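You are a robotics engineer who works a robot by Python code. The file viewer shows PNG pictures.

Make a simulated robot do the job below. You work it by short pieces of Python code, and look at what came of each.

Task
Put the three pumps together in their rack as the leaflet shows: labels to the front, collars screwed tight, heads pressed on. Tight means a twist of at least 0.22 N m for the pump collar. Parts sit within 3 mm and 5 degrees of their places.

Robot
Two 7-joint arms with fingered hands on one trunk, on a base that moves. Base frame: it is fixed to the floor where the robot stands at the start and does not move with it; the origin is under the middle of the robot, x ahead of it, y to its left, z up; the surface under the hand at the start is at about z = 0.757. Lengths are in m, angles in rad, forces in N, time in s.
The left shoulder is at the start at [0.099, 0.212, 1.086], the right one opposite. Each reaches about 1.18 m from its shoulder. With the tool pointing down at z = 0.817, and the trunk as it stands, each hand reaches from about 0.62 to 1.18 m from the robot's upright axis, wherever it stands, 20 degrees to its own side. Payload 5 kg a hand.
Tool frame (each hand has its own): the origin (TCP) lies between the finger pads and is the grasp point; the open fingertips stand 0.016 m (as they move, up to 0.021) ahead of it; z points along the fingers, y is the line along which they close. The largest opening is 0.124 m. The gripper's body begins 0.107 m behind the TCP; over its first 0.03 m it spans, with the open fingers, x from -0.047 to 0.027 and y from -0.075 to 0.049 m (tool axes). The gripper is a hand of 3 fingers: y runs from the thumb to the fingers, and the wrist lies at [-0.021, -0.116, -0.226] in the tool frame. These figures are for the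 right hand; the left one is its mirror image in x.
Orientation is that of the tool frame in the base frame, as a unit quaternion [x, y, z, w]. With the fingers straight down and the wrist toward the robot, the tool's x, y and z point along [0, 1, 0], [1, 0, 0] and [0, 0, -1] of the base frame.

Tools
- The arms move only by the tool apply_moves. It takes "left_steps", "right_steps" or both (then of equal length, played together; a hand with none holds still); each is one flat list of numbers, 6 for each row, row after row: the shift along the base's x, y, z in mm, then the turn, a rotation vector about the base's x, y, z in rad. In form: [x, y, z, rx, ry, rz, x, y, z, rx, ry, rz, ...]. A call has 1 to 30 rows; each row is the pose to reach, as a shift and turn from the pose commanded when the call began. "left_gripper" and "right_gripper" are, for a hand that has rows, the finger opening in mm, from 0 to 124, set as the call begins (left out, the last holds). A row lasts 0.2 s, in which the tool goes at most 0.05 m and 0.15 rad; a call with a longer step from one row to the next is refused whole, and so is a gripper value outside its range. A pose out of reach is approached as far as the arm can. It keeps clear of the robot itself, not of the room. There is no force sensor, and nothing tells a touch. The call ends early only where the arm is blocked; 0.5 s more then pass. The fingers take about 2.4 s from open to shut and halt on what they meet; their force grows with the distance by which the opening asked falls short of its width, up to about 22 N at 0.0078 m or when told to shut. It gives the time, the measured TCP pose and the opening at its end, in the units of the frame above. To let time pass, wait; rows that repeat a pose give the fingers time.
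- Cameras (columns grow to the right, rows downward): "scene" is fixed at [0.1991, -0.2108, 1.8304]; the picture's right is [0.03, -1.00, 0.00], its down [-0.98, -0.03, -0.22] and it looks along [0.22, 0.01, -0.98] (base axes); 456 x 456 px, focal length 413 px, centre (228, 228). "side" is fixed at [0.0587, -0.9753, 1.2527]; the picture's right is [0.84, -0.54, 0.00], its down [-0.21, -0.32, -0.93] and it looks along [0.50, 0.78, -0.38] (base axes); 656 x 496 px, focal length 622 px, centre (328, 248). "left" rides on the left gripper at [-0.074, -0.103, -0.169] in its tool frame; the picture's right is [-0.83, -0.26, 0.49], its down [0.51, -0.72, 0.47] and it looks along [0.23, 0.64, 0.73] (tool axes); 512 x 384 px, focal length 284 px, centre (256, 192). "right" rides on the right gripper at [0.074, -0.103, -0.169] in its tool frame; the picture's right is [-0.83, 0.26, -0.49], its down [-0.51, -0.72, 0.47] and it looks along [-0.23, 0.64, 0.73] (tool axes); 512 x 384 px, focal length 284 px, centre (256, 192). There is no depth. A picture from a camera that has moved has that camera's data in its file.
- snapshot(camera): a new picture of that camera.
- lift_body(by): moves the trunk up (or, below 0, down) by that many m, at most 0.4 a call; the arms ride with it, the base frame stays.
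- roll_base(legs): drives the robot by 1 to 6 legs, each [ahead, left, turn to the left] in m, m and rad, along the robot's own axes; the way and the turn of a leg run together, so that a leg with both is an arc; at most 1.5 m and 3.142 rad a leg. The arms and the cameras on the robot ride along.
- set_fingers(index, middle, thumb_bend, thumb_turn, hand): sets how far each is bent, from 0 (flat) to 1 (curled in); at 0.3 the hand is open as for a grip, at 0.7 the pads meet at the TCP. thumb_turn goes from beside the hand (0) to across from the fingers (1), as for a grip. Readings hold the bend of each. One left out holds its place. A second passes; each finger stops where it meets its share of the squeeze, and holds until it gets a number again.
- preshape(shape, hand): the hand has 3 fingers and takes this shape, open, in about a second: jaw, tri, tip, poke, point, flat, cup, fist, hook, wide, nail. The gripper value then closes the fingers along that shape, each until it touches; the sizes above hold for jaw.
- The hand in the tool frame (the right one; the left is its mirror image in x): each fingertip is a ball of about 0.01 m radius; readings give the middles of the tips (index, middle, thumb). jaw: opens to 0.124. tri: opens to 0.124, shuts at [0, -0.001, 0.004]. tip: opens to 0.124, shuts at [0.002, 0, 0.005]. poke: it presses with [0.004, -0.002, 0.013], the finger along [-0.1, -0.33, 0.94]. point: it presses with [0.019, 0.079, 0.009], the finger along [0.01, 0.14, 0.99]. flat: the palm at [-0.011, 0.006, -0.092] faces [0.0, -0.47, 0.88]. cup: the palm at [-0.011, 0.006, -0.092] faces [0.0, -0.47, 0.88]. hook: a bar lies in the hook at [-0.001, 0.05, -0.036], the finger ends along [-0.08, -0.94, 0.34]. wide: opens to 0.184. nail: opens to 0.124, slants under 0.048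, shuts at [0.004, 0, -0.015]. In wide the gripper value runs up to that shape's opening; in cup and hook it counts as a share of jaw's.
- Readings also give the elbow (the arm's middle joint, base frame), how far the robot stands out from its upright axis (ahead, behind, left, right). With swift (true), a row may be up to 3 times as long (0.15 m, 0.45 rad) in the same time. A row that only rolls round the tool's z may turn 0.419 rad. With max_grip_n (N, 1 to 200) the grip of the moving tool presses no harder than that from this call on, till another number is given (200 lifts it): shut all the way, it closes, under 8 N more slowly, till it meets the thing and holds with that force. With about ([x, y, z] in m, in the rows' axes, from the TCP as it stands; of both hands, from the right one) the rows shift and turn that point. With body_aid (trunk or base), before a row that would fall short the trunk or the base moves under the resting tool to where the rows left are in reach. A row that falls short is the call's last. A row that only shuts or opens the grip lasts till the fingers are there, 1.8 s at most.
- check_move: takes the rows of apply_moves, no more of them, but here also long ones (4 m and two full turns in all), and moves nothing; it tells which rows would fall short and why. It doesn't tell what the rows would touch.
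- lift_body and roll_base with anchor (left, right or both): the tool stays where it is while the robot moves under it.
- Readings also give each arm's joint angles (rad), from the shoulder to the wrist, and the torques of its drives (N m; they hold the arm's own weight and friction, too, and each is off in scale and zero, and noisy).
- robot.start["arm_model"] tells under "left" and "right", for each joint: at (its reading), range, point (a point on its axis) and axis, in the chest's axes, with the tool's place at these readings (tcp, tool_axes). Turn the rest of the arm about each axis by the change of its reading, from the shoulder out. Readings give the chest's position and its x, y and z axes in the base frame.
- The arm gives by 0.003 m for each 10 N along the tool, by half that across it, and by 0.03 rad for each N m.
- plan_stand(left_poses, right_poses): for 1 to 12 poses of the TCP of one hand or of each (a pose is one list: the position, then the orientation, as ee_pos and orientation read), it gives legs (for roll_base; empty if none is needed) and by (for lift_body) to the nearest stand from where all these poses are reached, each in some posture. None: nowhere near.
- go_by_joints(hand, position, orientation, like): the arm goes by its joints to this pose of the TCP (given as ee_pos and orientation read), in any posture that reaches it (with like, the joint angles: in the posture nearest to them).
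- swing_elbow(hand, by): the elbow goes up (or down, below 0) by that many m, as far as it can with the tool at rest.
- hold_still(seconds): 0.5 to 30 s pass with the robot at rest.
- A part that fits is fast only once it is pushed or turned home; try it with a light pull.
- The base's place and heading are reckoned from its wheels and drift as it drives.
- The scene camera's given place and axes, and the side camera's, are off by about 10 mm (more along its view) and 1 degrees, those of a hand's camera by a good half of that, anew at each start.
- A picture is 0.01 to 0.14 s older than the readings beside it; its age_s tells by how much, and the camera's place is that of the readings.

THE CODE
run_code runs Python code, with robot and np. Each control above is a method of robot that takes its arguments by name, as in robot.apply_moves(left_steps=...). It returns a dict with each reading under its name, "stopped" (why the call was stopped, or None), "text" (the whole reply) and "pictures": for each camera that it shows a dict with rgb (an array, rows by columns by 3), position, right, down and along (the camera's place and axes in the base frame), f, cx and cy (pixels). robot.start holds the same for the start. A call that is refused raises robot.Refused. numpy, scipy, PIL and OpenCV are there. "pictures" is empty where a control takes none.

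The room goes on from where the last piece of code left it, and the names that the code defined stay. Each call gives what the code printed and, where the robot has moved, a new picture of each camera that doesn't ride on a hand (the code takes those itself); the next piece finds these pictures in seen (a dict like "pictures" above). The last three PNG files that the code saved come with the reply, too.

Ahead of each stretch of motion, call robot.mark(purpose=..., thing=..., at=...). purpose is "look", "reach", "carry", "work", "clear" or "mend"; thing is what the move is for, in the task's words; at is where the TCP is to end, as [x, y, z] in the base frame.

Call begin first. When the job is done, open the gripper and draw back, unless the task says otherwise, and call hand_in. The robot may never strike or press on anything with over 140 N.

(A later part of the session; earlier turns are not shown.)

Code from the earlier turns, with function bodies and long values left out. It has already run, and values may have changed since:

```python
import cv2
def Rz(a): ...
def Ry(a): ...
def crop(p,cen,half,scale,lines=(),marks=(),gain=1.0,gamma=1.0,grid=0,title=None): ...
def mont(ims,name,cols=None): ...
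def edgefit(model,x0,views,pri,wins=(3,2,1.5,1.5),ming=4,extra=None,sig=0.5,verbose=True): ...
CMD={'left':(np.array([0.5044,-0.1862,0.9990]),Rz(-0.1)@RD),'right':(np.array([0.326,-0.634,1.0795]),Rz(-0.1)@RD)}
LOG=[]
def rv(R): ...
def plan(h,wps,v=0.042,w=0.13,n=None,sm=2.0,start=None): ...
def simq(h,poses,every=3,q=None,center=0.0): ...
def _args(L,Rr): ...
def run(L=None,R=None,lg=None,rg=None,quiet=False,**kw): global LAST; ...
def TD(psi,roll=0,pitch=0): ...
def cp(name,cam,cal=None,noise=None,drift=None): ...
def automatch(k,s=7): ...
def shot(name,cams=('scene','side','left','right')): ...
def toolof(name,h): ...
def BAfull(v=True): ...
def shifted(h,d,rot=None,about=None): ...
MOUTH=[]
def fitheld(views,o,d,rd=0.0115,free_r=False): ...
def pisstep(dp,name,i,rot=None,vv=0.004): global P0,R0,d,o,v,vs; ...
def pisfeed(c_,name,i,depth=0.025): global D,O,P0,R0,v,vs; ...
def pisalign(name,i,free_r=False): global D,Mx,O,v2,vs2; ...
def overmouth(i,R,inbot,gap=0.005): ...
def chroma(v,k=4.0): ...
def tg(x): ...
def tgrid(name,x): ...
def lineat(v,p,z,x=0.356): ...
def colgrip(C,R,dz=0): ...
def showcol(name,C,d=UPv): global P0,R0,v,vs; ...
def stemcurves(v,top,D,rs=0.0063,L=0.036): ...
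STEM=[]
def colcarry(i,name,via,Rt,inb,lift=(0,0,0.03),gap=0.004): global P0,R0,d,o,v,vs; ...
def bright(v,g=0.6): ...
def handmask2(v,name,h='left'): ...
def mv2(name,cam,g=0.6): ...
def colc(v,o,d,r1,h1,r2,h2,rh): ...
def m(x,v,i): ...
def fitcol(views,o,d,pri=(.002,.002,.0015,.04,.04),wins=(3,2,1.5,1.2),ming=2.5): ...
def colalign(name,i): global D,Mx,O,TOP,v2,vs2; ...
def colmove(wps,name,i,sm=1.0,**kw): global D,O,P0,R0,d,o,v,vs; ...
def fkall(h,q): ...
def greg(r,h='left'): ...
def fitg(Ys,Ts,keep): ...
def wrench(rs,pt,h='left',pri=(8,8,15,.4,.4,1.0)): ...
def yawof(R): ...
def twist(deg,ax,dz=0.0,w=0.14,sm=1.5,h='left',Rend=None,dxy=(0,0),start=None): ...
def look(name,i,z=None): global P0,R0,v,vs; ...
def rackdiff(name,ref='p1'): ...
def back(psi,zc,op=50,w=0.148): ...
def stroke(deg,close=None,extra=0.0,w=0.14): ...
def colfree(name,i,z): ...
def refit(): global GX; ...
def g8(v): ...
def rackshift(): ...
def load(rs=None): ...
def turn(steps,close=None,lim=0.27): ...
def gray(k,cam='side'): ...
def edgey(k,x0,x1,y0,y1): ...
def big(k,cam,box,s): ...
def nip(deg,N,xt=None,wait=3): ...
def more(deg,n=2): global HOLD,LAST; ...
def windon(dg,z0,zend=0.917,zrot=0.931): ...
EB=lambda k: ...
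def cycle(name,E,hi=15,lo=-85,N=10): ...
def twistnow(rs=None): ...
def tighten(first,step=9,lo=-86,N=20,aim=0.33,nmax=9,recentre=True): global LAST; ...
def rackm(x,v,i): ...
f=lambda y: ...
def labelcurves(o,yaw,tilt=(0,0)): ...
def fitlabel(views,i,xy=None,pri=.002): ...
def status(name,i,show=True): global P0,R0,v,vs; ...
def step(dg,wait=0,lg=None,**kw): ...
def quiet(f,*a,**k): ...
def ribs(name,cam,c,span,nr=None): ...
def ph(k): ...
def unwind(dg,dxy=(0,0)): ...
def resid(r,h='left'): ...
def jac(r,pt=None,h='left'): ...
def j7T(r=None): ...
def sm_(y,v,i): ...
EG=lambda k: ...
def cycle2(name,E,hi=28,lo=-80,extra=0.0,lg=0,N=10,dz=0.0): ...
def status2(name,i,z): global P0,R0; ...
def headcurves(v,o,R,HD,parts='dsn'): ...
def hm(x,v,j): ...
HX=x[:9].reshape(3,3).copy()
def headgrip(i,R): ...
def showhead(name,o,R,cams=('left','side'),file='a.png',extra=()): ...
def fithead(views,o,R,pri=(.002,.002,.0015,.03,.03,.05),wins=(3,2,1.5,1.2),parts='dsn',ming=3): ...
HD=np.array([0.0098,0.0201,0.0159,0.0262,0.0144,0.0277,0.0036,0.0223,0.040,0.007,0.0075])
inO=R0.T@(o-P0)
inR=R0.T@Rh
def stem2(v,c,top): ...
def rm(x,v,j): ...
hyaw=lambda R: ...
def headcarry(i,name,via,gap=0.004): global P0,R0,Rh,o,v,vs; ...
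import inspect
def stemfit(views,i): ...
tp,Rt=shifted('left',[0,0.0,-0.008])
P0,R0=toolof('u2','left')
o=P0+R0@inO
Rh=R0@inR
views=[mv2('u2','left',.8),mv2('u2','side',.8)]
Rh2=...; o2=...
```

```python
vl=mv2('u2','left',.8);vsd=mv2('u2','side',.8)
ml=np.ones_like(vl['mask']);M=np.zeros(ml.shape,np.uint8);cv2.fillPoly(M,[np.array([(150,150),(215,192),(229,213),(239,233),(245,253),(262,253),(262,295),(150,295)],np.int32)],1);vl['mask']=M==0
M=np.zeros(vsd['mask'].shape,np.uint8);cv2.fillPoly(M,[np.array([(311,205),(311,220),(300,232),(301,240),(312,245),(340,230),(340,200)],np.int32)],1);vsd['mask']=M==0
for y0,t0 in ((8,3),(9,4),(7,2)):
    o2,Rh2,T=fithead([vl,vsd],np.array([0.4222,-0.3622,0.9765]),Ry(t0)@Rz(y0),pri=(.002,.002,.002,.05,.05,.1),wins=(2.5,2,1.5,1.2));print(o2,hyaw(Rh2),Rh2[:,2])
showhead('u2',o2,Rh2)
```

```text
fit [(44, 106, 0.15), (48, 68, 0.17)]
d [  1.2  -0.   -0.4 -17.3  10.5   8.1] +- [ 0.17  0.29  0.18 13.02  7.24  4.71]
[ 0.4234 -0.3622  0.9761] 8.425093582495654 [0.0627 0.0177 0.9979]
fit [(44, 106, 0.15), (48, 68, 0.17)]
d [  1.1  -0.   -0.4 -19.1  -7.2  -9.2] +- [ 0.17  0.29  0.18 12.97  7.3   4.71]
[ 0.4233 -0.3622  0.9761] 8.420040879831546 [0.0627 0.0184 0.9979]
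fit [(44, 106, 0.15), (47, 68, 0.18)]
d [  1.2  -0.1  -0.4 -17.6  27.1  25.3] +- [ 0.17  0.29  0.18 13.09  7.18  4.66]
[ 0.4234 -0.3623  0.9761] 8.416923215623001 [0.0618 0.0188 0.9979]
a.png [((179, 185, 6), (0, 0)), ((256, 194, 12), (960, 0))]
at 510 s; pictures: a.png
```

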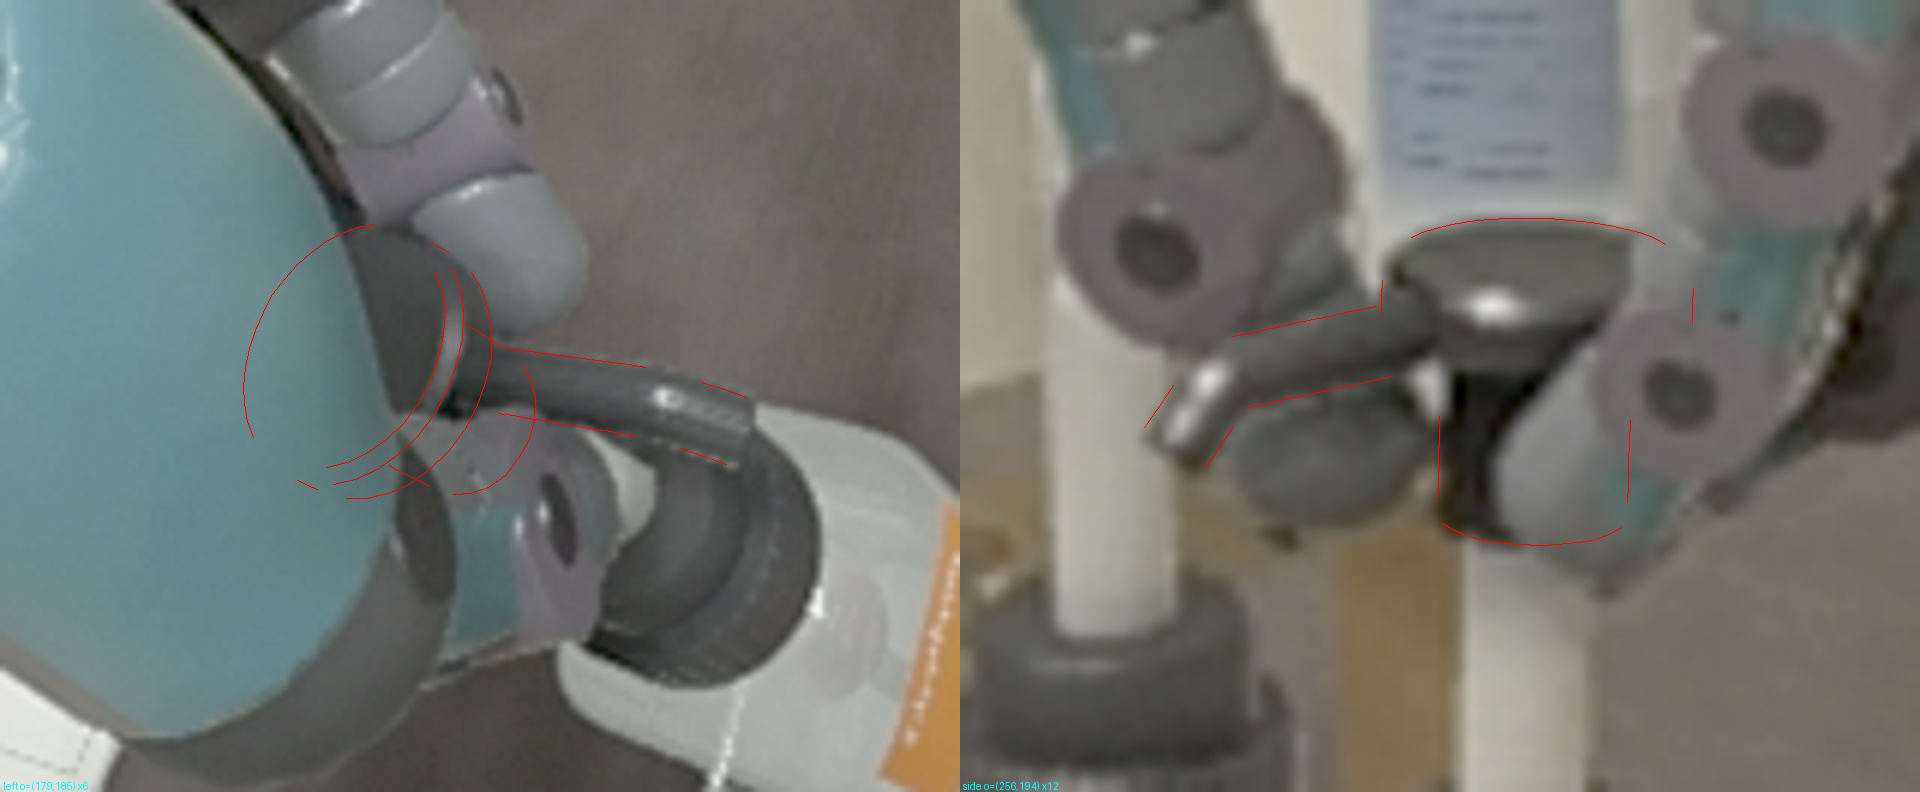

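```python
tp,Rt=shifted('left',[-0.0025,-0.0009,0],Rz(-4.0),o2)
robot.mark(purpose='mend',thing='pump head',at=[float(x) for x in tp])
r=run(L=plan('left',[(tp,Rt,0.002)],w=0.035,sm=1))
print(load())
shot('u3',('scene','side','left'));automatch(('u3','left'));BAfull(None)
def hviews(name):
    vl=mv2(name,'left',.8);vsd=mv2(name,'side',.8)
    M=np.zeros(vl['mask'].shape,np.uint8);cv2.fillPoly(M,[np.array([(150,150),(215,192),(229,213),(239,233),(245,253),(262,253),(262,295),(150,295)],np.int32)],1);vl['mask']=M==0
    M=np.zeros(vsd['mask'].shape,np.uint8);cv2.fillPoly(M,[np.array([(309,205),(309,220),(298,232),(299,240),(312,245),(340,230),(340,200)],np.int32)],1);vsd['mask']=M==0
    return [vl,vsd]
o3,Rh3,T=fithead(hviews('u3'),o2+[-0.0025,-0.0009,0],Ry(2)@Rz(5),pri=(.002,.002,.002,.05,.05,.1),wins=(3,2.5,2,1.5,1.2));print(o3,hyaw(Rh3),Rh3[:,2])
showhead('u3',o3,Rh3)
```

```text
left t 510.7 pos [ 0.4129 -0.3654  0.9895] dev mm [-0.7  1.7  1.7] mrad [-1. -3.  0.] w 0.0169 q [1.955, 0.641, -1.81, 2.176, 0.948, -0.911, 0.906] elb [0.3065, 0.1675, 1.3016]
   tips [[-0.009, 0.0124, 0.0039], [0.0146, 0.017, 0.0048], [-0.0012, -0.0189, 0.0034]] bend [0.69, 0.65, 0.64, 1.0] tq [37.78, 2.15, 16.54, 5.74, -0.96, 0.54, 0.02]
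(array([ 0.0088,  1.7151,  0.809 , -0.3481,  0.122 , -0.049 ]), array([0.7895, 0.867 , 0.7706, 0.2082, 0.2102, 0.1175]))
('u3', 'left') table (18, array([-0.5, -0.8])) leaflet (2, array([ 2.2, -1.9]))
fit [(32, 106, 0.21), (48, 68, 0.15)]
d [ -1.4  -0.3   0.4 -87.   19.1  34.7] +- [ 0.18  0.26  0.19 12.8   7.06  6.49]
[ 0.4195 -0.3635  0.9765] 6.75738166230559 [0.0524 0.0884 0.9947]
a.png [((181, 185, 6), (0, 0)), ((253, 194, 12), (960, 0))]
at 511 s; pictures: scene, side, a.png
```

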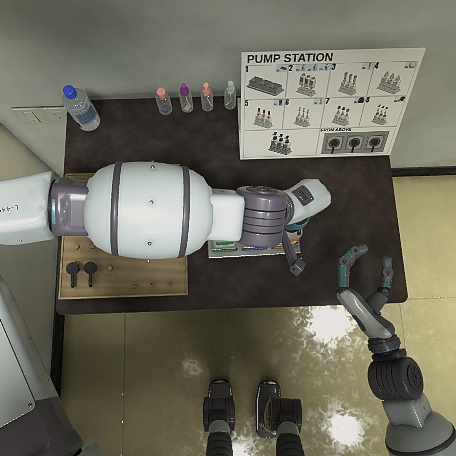

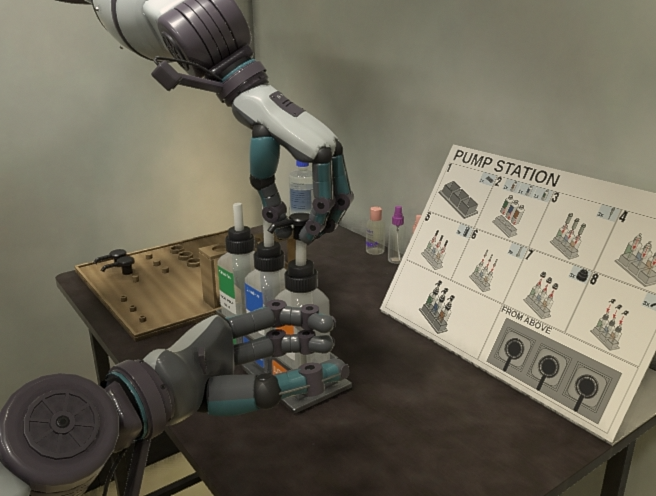

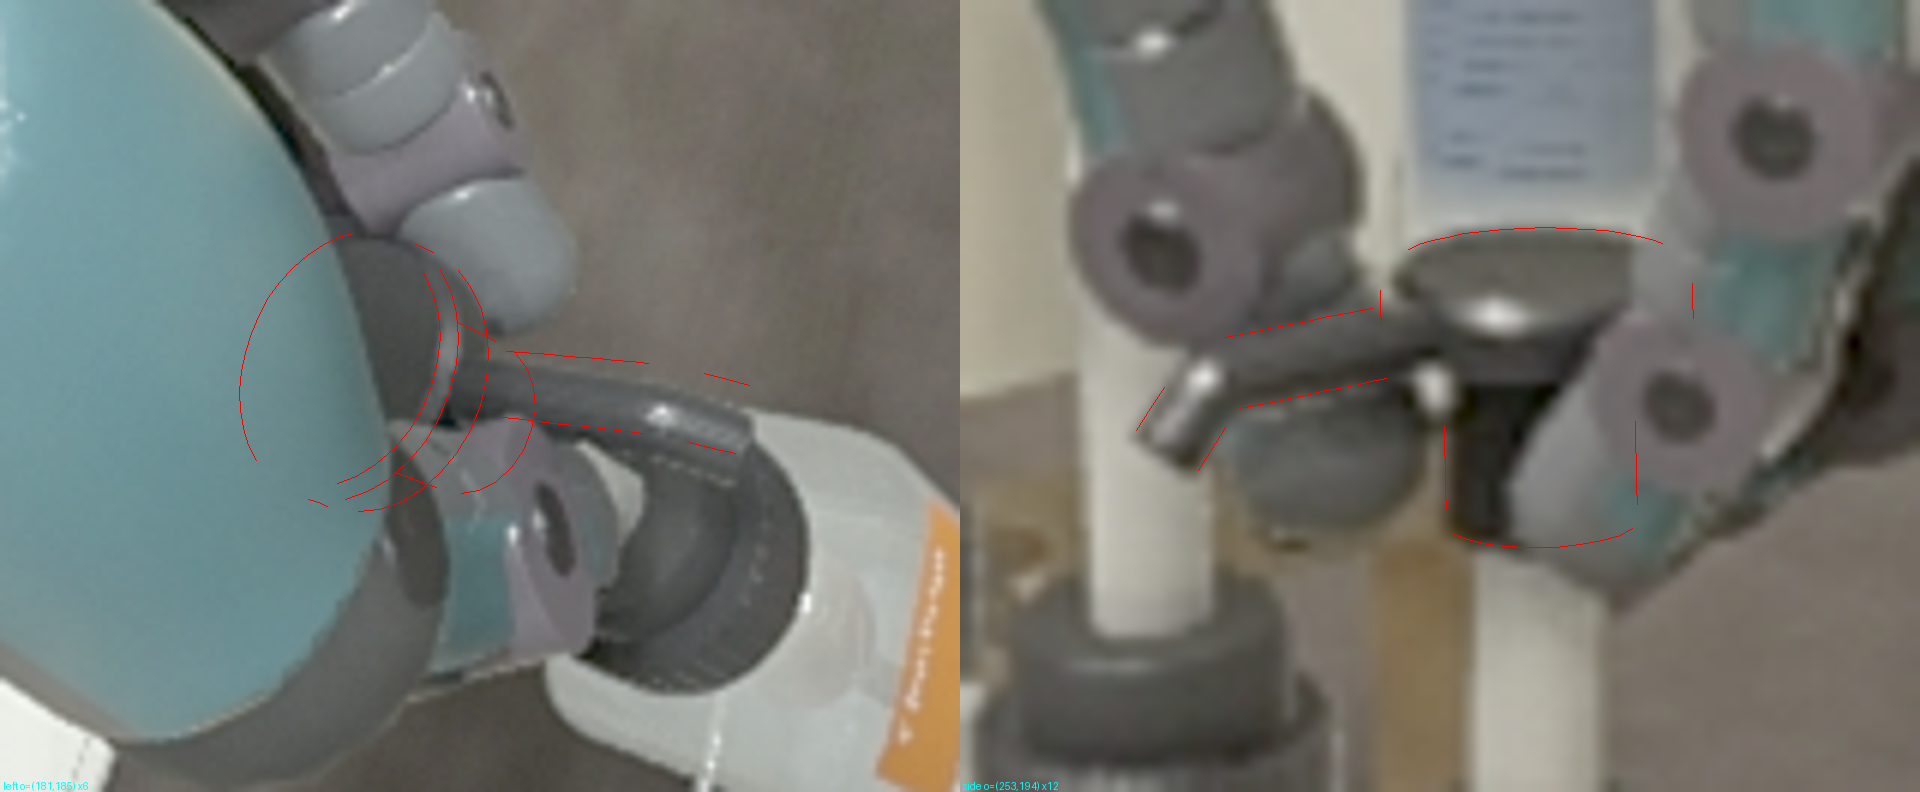

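```python
for y0,t0 in ((2.5,3),(3.5,3.5),(1.5,3)):
    o3,Rh3,T=fithead(hviews('u3'),np.array([0.420,-0.3632,0.976]),Ry(t0)@Rz(y0),pri=(.002,.002,.002,.03,.03,.1),wins=(2,1.5,1.2));print(o3,hyaw(Rh3),Rh3[:,2])
showhead('u3',o3,Rh3)
```

```text
fit [(45, 106, 0.16), (46, 68, 0.19)]
d [  0.2   0.8  -0.2 -31.6  -1.   16.2] +- [ 0.17  0.33  0.19 14.44  6.81  4.96]
[ 0.4202 -0.3624  0.9758] 3.3383975275473246 [0.0511 0.0324 0.9982]
fit [(36, 106, 0.18), (46, 68, 0.16)]
d [  0.1   0.7  -0.1 -44.2 -11.9  11.9] +- [ 0.17  0.33  0.2  14.77  7.1   5.55]
[ 0.4201 -0.3625  0.9759] 4.044201616638751 [0.0489 0.0448 0.9978]
fit [(44, 106, 0.16), (46, 68, 0.19)]
d [  0.2   0.8  -0.2 -31.3  -1.   33.5] +- [ 0.17  0.33  0.19 14.46  6.76  4.95]
[ 0.4202 -0.3624  0.9758] 3.326372852691402 [0.0508 0.0329 0.9982]
a.png [((181, 186, 6), (0, 0)), ((253, 195, 12), (960, 0))]
at 511 s; pictures: a.png
```

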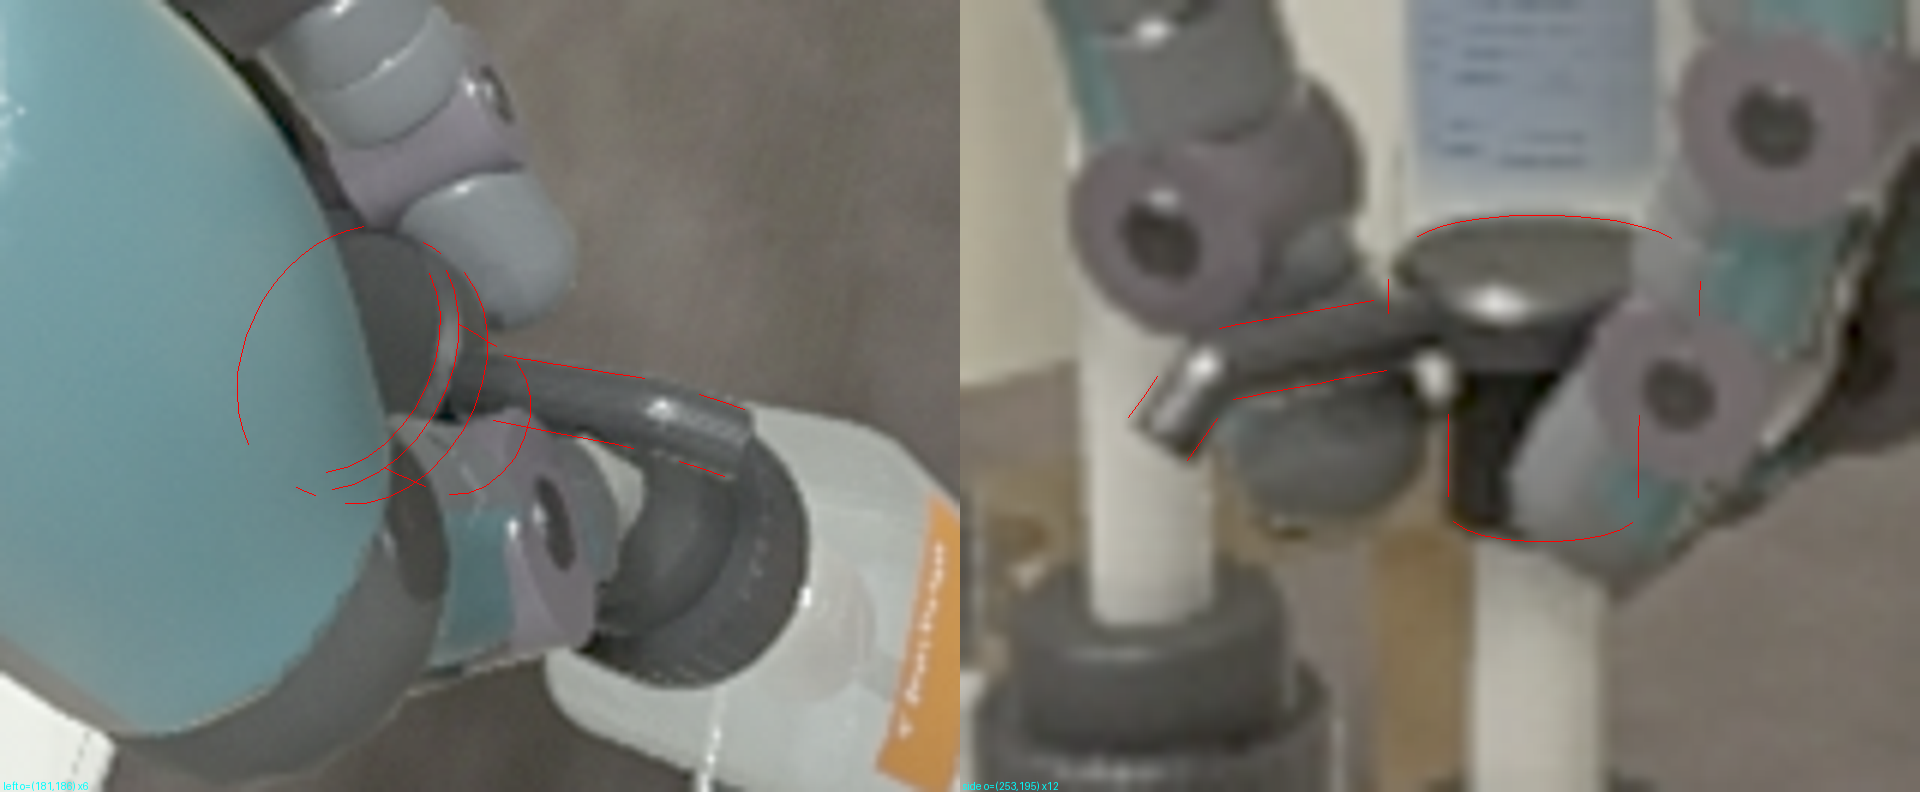

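```python
tp,Rt=shifted('left',[0,0,0.042])
robot.mark(purpose='clear',thing='pump head',at=[float(x) for x in tp])
PL=[CMD['left']]*3+plan('left',[(shifted('left',[0,0,0.018])[0],None,0.009),(tp,Rt,0.018)],sm=1)
r=run(L=PL,lg=38)
shot('u4',('scene','side','left'));automatch(('u4','left'));BAfull(None)
o4,Rh4,T=fithead([mv2('u4','left',.8),mv2('u4','side',.8)],np.array([0.420,-0.3632,0.976]),Rz(3.5),pri=(.002,.002,.002,.04,.04,.1),wins=(3,2,1.5,1.2));print(o4,hyaw(Rh4),Rh4[:,2])
showhead('u4',o4,Rh4)
```

```text
left t 513.7 pos [ 0.414  -0.3668  1.0311] dev mm [0.4 0.3 1.3] mrad [-4. -1.  0.] w 0.0384 q [2.023, 0.646, -1.784, 2.19, 1.042, -0.929, 0.887] elb [0.3062, 0.1658, 1.334]
   tips [[-0.0093, 0.0279, 0.0043], [0.0147, 0.0279, 0.0048], [0.0004, -0.03, 0.0033]] bend [0.58, 0.58, 0.57, 1.0] tq [38.22, 0.8, 16.67, 4.54, -0.95, 0.45, -0.06]
('u4', 'left') table (20, array([-0.3, -1.5])) leaflet (2, array([ 1.1, -1.9]))
fit [(64, 106, 0.17), (67, 68, 0.2)]
d [-1.1  0.2 -4.1 22.6  7.1  2.4] +- [ 0.12  0.25  0.13 11.56  5.25  4.73]
[ 0.4189 -0.363   0.9719] 3.6403710488895458 [ 0.0071 -0.0226  0.9997]
a.png [((210, 203, 6), (0, 0)), ((253, 199, 12), (960, 0))]
at 514 s; pictures: scene, side, a.png
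```

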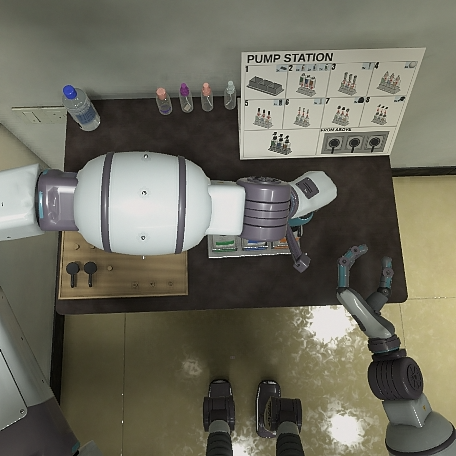

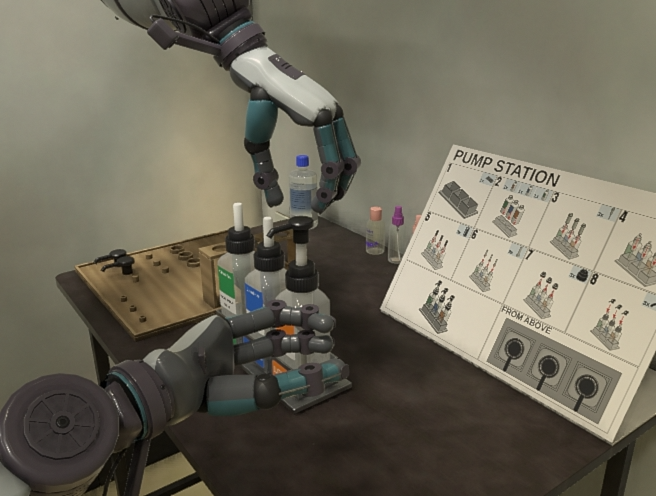

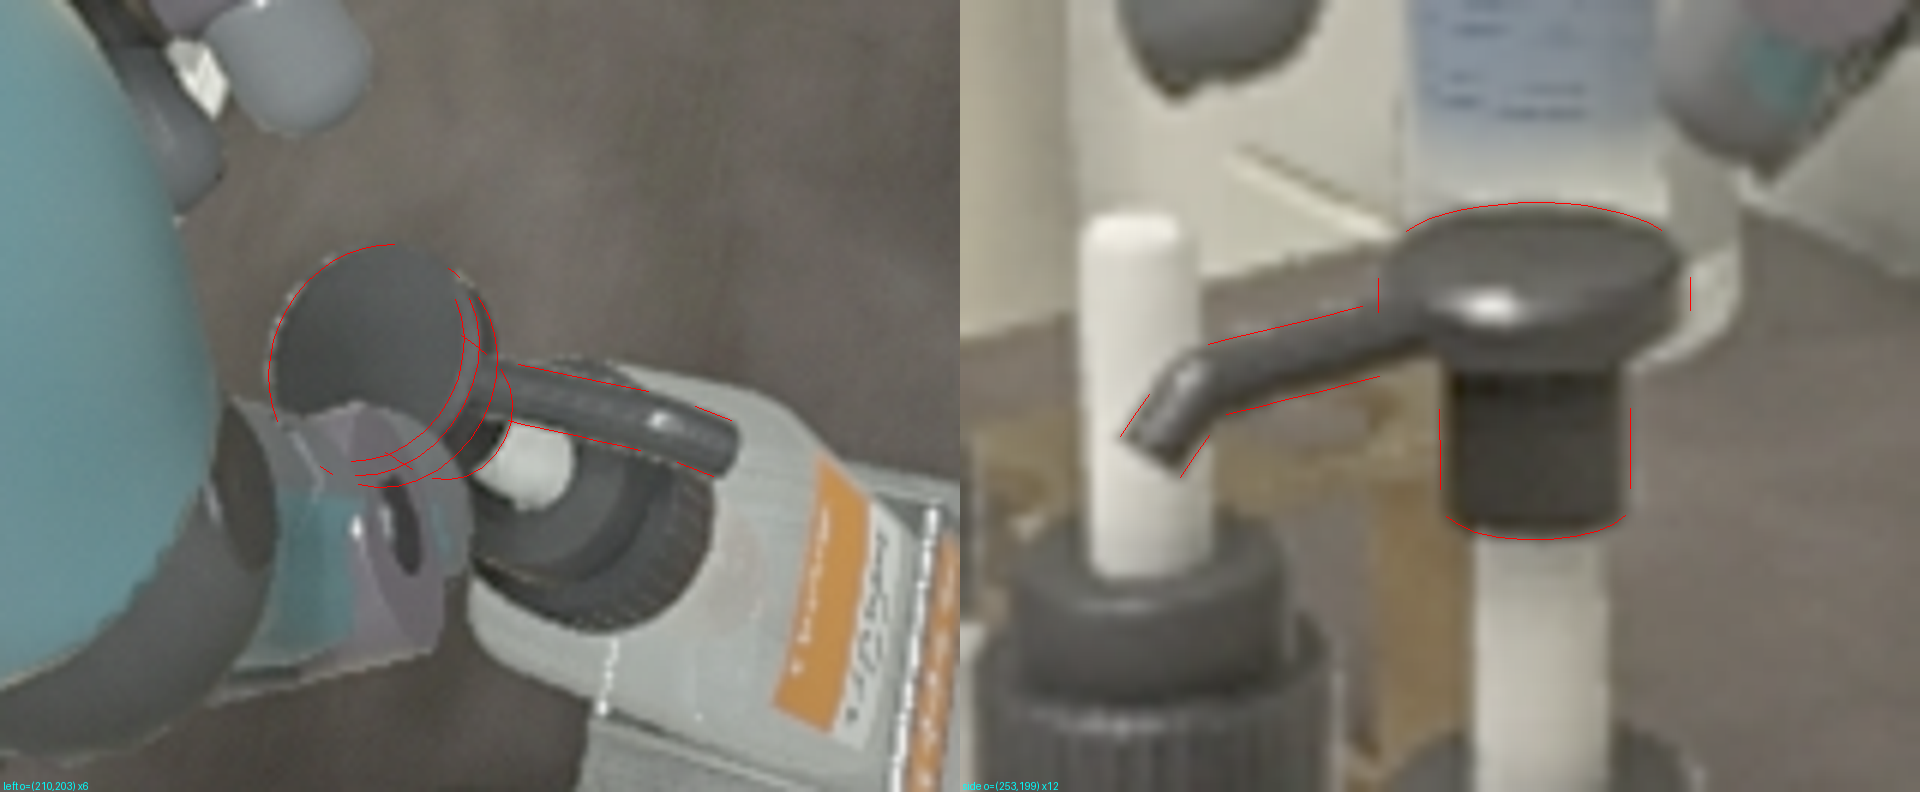

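```python
HEAD={2:(o4,Rh4)}
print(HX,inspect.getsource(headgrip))
INH=np.array([0.0035,-0.001,0.0275])
Rg=TD(-49);g=headgrip(1,Rg);print(g)
PL=plan('left',[((0.39,-0.13,1.016),Rg,0.045),(g+[0.006,-0.03,0.11],Rg,0.045),(g+[0,0,0.024],Rg,0.03)],sm=1.5)
print(len(PL));simq('left',PL,4)
c=robot.check_move(**_args(PL,None));assert 'every row' in c['text'],c['text']
robot.mark(purpose='reach',thing='pump head',at=[float(x) for x in g])
r=run(L=PL,lg=32)
shot('u5',('scene','side','left'));automatch(('u5','left'));BAfull(None)
P0,R0=toolof('u5','left');print((P0-CMD['left'][0])*1000)
o,Rh,T=fithead([mv2('u5','left',.8)],np.r_[HX[1,:2],0.7655],Rz(HX[1,2]),pri=(.002,.002,.0003,1e-5,1e-5,.05));print(o,hyaw(Rh),R0.T@(o-P0))
showhead('u5',o,Rh)
```

```text
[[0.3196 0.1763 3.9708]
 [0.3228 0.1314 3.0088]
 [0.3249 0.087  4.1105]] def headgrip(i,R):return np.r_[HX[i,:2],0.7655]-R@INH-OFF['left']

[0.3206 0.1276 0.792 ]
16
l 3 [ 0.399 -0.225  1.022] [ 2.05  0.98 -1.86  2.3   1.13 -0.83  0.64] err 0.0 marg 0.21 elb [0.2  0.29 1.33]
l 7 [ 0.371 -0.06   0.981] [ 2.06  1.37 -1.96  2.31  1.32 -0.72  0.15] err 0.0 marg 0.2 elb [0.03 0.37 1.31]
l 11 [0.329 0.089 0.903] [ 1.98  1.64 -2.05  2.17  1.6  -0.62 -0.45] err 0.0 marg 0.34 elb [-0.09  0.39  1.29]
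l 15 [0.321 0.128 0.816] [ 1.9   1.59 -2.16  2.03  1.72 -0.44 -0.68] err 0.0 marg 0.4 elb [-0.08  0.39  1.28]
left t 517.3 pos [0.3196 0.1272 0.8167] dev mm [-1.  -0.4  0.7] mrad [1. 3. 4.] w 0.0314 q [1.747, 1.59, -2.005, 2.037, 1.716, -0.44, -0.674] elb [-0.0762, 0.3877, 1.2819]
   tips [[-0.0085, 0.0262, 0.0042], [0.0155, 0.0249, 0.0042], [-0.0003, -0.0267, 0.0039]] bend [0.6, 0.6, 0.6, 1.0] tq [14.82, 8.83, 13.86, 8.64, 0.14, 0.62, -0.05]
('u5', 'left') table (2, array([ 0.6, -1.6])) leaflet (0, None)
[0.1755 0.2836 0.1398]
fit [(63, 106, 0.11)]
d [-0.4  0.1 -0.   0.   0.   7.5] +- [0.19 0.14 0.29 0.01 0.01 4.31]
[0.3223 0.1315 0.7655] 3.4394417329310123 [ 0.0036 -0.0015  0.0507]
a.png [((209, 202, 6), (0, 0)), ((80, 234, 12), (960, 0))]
at 517 s; pictures: scene, side, a.png
```

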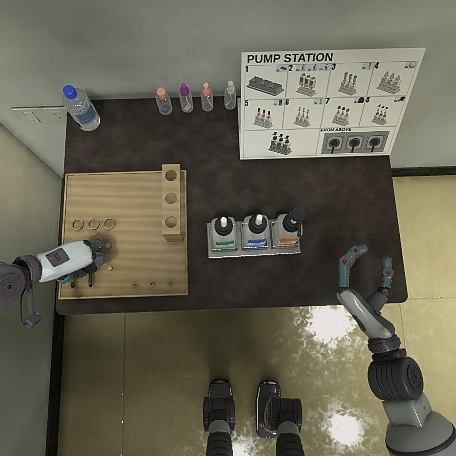

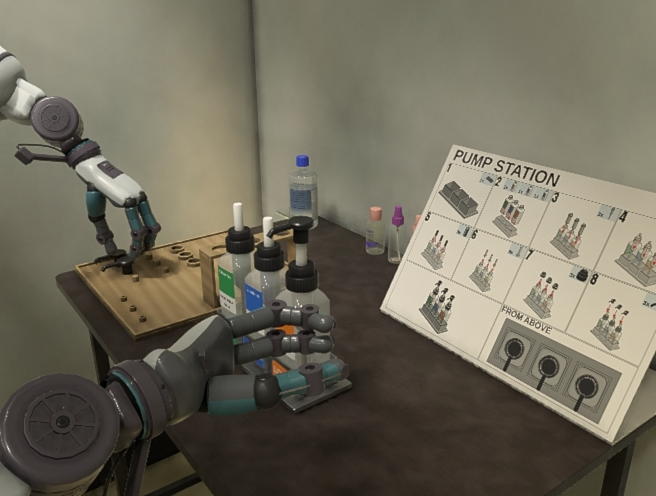

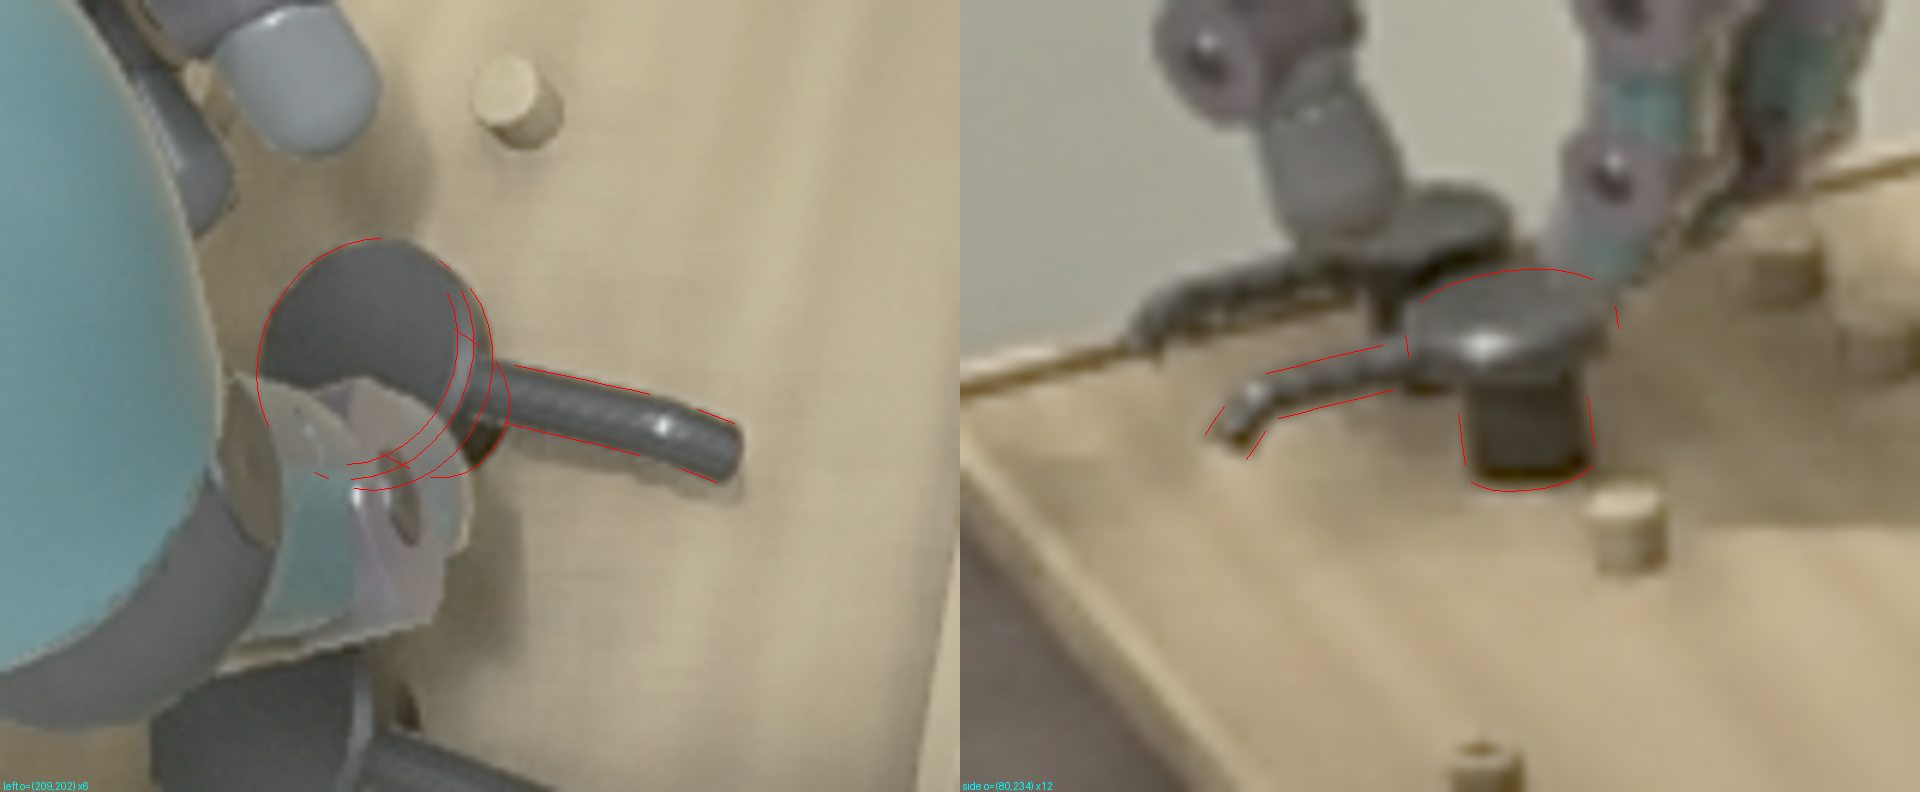

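```python
d=R0@(R0.T@(o-P0)-INH);print(d*1000)
tp,Rt=shifted('left',d)
r=run(L=plan('left',[(tp,Rt,0.009)],sm=1),quiet=True)
r=run(L=[CMD['left']]*3,lg=16,max_grip_n=9)
shot('u6',('scene','side','left'));automatch(('u6','left'));BAfull(None)
P0,R0=toolof('u6','left');print((P0-CMD['left'][0])*1000)
o,Rh,T=fithead([mv2('u6','left',.8)],o,Rz(hyaw(Rh)-1.5),pri=(.001,.001,.0005,.01,.01,.05));print(o,hyaw(Rh),Rh[:,2])
inO=R0.T@(o-P0);inR=R0.T@Rh;print(inO)
showhead('u6',o,Rh)
```

```text
[ -0.3266   0.4768 -23.1653]
left t 519.7 pos [0.32   0.13   0.7934] dev mm [-0.2  1.9  0.6] mrad [1. 3. 4.] w 0.0251 q [1.714, 1.56, -2.021, 2.007, 1.728, -0.391, -0.696] elb [-0.0635, 0.3898, 1.2785]
   tips [[-0.0086, 0.0206, 0.0055], [0.0144, 0.0211, 0.0054], [-0.0005, -0.0237, 0.0033]] bend [0.63, 0.62, 0.62, 1.0] tq [15.77, 9.1, 14.76, 8.84, 0.13, 0.68, -0.09]
('u6', 'left') table (0, None) leaflet (0, None)
[0.5484 0.8939 0.9218]
fit [(48, 106, 0.13)]
d [ 1.  -0.8  0.2 -1.7 12.2 14.5] +- [0.39 0.28 0.46 8.56 8.15 5.63]
[0.3234 0.1306 0.7657] 2.7716548527896423 [0.0122 0.0018 0.9999]
[0.003  0.0005 0.0281]
a.png [((196, 191, 6), (0, 0)), ((81, 234, 12), (960, 0))]
at 520 s; pictures: scene, side, a.png
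```

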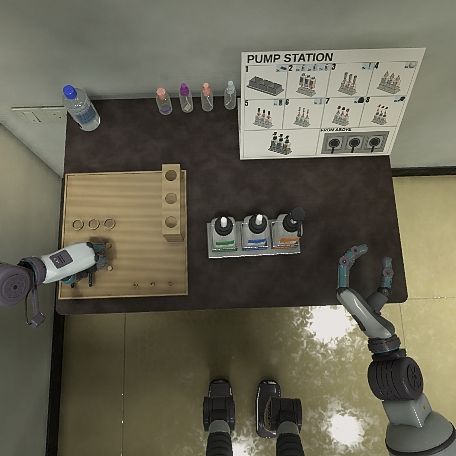

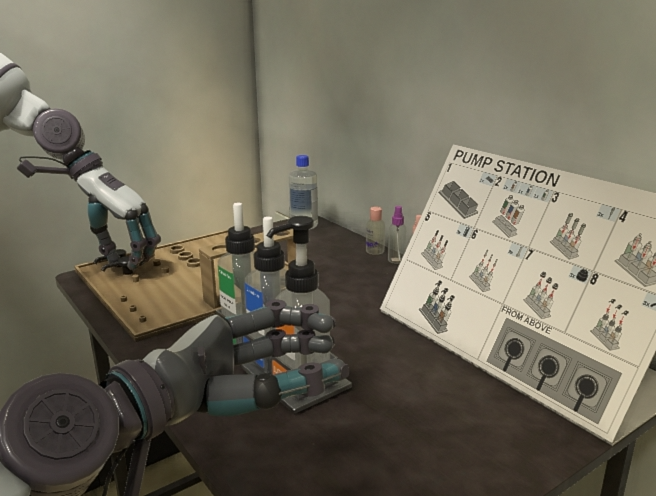

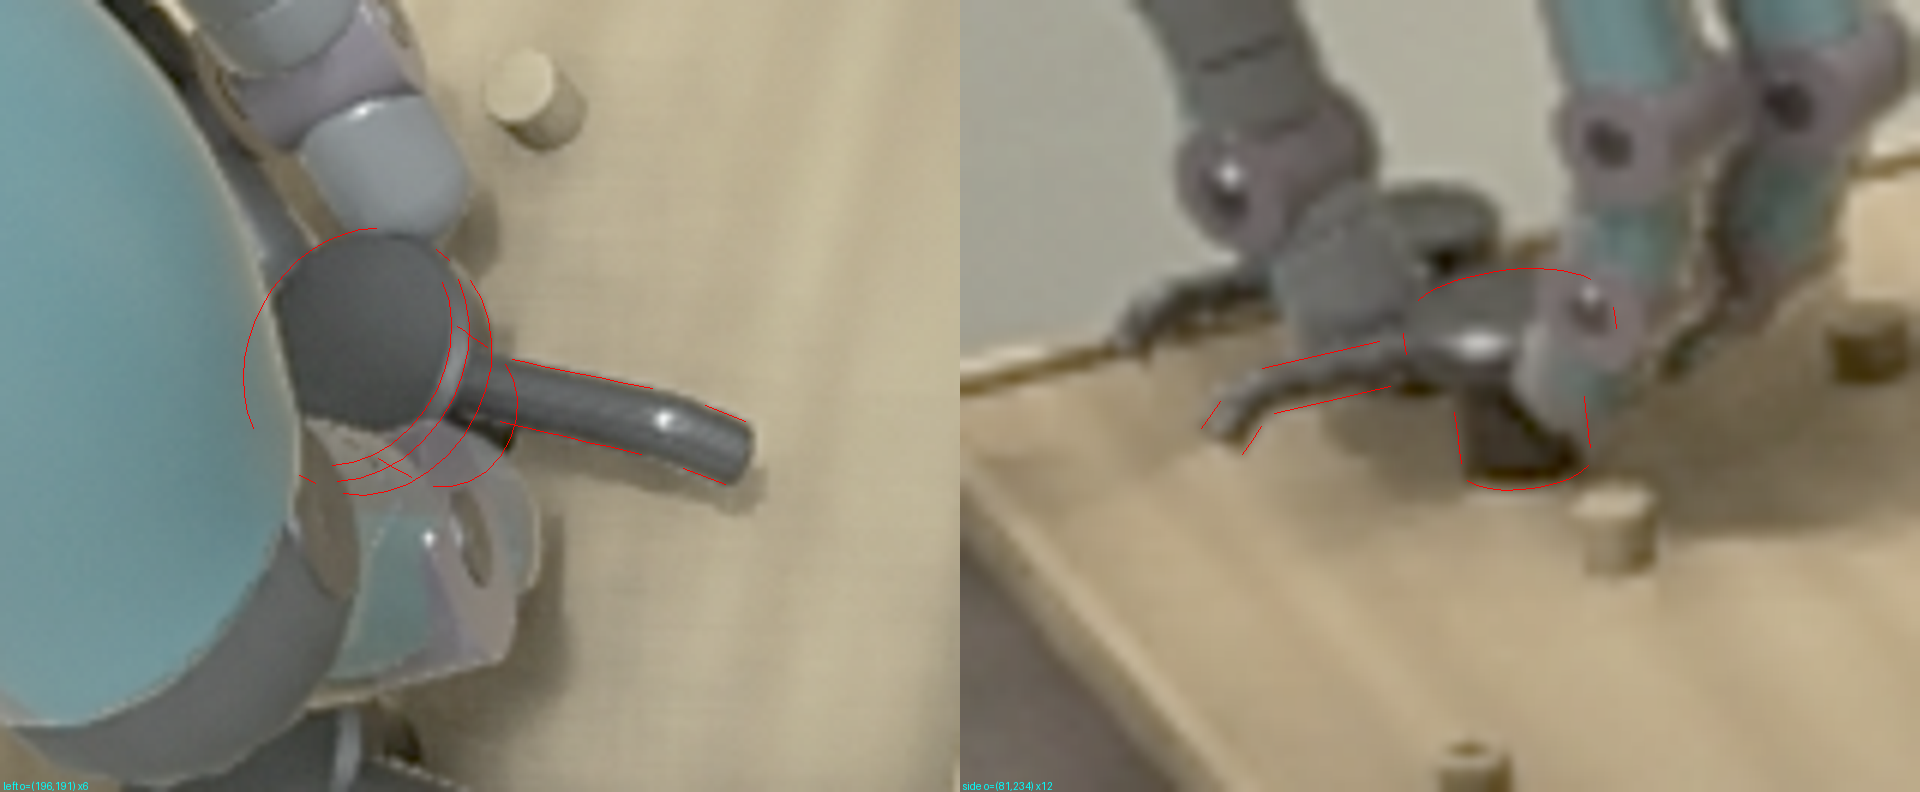

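```python
headcarry(1,'u7',[(0.335,0.06,0.90),(0.385,-0.13,1.027)])
views=[mv2('u7','left',.8),mv2('u7','side',.8)]
o2,Rh2,T=fithead(views,o,Rh,wins=(2,1.5,1.2));print(o2,hyaw(Rh2),Rh2[:,2])
def stemfit(views,i):
    def m(x,v,j):
        c=stem2(v,np.r_[x[2:4],0],np.r_[x[:2],0.9796]);return c[:2]+c[3:]
    x,s,T=edgefit(m,np.r_[STEM[i][:2],MOUTH[i][:2]],views,(.001,.001,.001,.001),wins=(2,1.5,1.2),ming=3);print('stem',x,np.round(s*1000,2));return np.r_[x[:2],0.9796,x[2:]],T
xs,T2=stemfit(views,1)
print('head-stem',(o2-xs[:3])*1000)
mont([crop(cp('u7',w['cam']),o2+[-0.008,0,-0.012],hf,s_,[c for c,_ in headcurves(w,o2,Rh2,HD)]+[(c,(0,255,255)) for c,_ in stem2(w,np.r_[xs[3:5],0],xs[:3])],gamma=.55) for w,hf,s_ in zip(views,((80,75),(42,45)),(6,10))],'a.png')
```

```text
psi -47.27948058269207
[ 0.4115 -0.2865  1.0107] 16
l 3 [0.329 0.088 0.869] [ 1.79  1.6  -1.94  2.15  1.54 -0.53 -0.41] err 0.0 marg 0.36 elb [-0.08  0.39  1.29]
l 7 [ 0.362 -0.044  0.97 ] [ 1.91  1.42 -1.82  2.32  1.29 -0.73  0.15] err 0.0 marg 0.19 elb [0.01 0.38 1.29]
l 11 [ 0.396 -0.194  1.025] [ 1.96  1.07 -1.74  2.32  1.15 -0.89  0.57] err 0.0 marg 0.19 elb [0.17 0.31 1.3 ]
l 15 [ 0.411 -0.287  1.011] [ 1.93  0.84 -1.72  2.25  1.03 -0.94  0.77] err 0.0 marg 0.26 elb [0.25 0.24 1.29]
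left t 523.4 pos [ 0.4114 -0.2868  1.0109] dev mm [-0.1 -0.3  0.2] mrad [-4. -1. -1.] w 0.0254 q [1.937, 0.841, -1.724, 2.26, 1.031, -0.941, 0.77] elb [0.2501, 0.2447, 1.293]
   tips [[-0.0076, 0.0207, 0.004], [0.016, 0.0212, 0.0051], [-0.0005, -0.0237, 0.0033]] bend [0.64, 0.63, 0.61, 1.0] tq [34.64, 2.34, 16.85, 6.21, -1.0, 0.7, -0.02]
('u7', 'left') table (20, array([ 0.6, -1.6])) leaflet (17, array([ 2. , -3.5]))
[0.5275 0.2231 0.4675]
a.png [((206, 192, 6), (0, 0)), ((221, 180, 10), (960, 0))]
fit [(50, 106, 0.18), (38, 68, 0.1)]
d [  0.1   0.8  -0.3   7.9  21.6 -14.3] +- [ 0.17  0.3   0.18 13.14  6.49  5.91]
[ 0.4147 -0.2839  0.9827] 3.496443990113164 [ 0.031  -0.001   0.9995]
fit [(25, 40, 0.12), (38, 40, 0.12)]
stem [ 0.4151 -0.2831  0.4137 -0.2842] [0.25 0.26 0.14 0.17]
head-stem [-0.4384 -0.8617  3.1084]
a.png [((206, 193, 6), (0, 0)), ((221, 180, 10), (960, 0))]
at 523 s; pictures: scene, side, a.png
```

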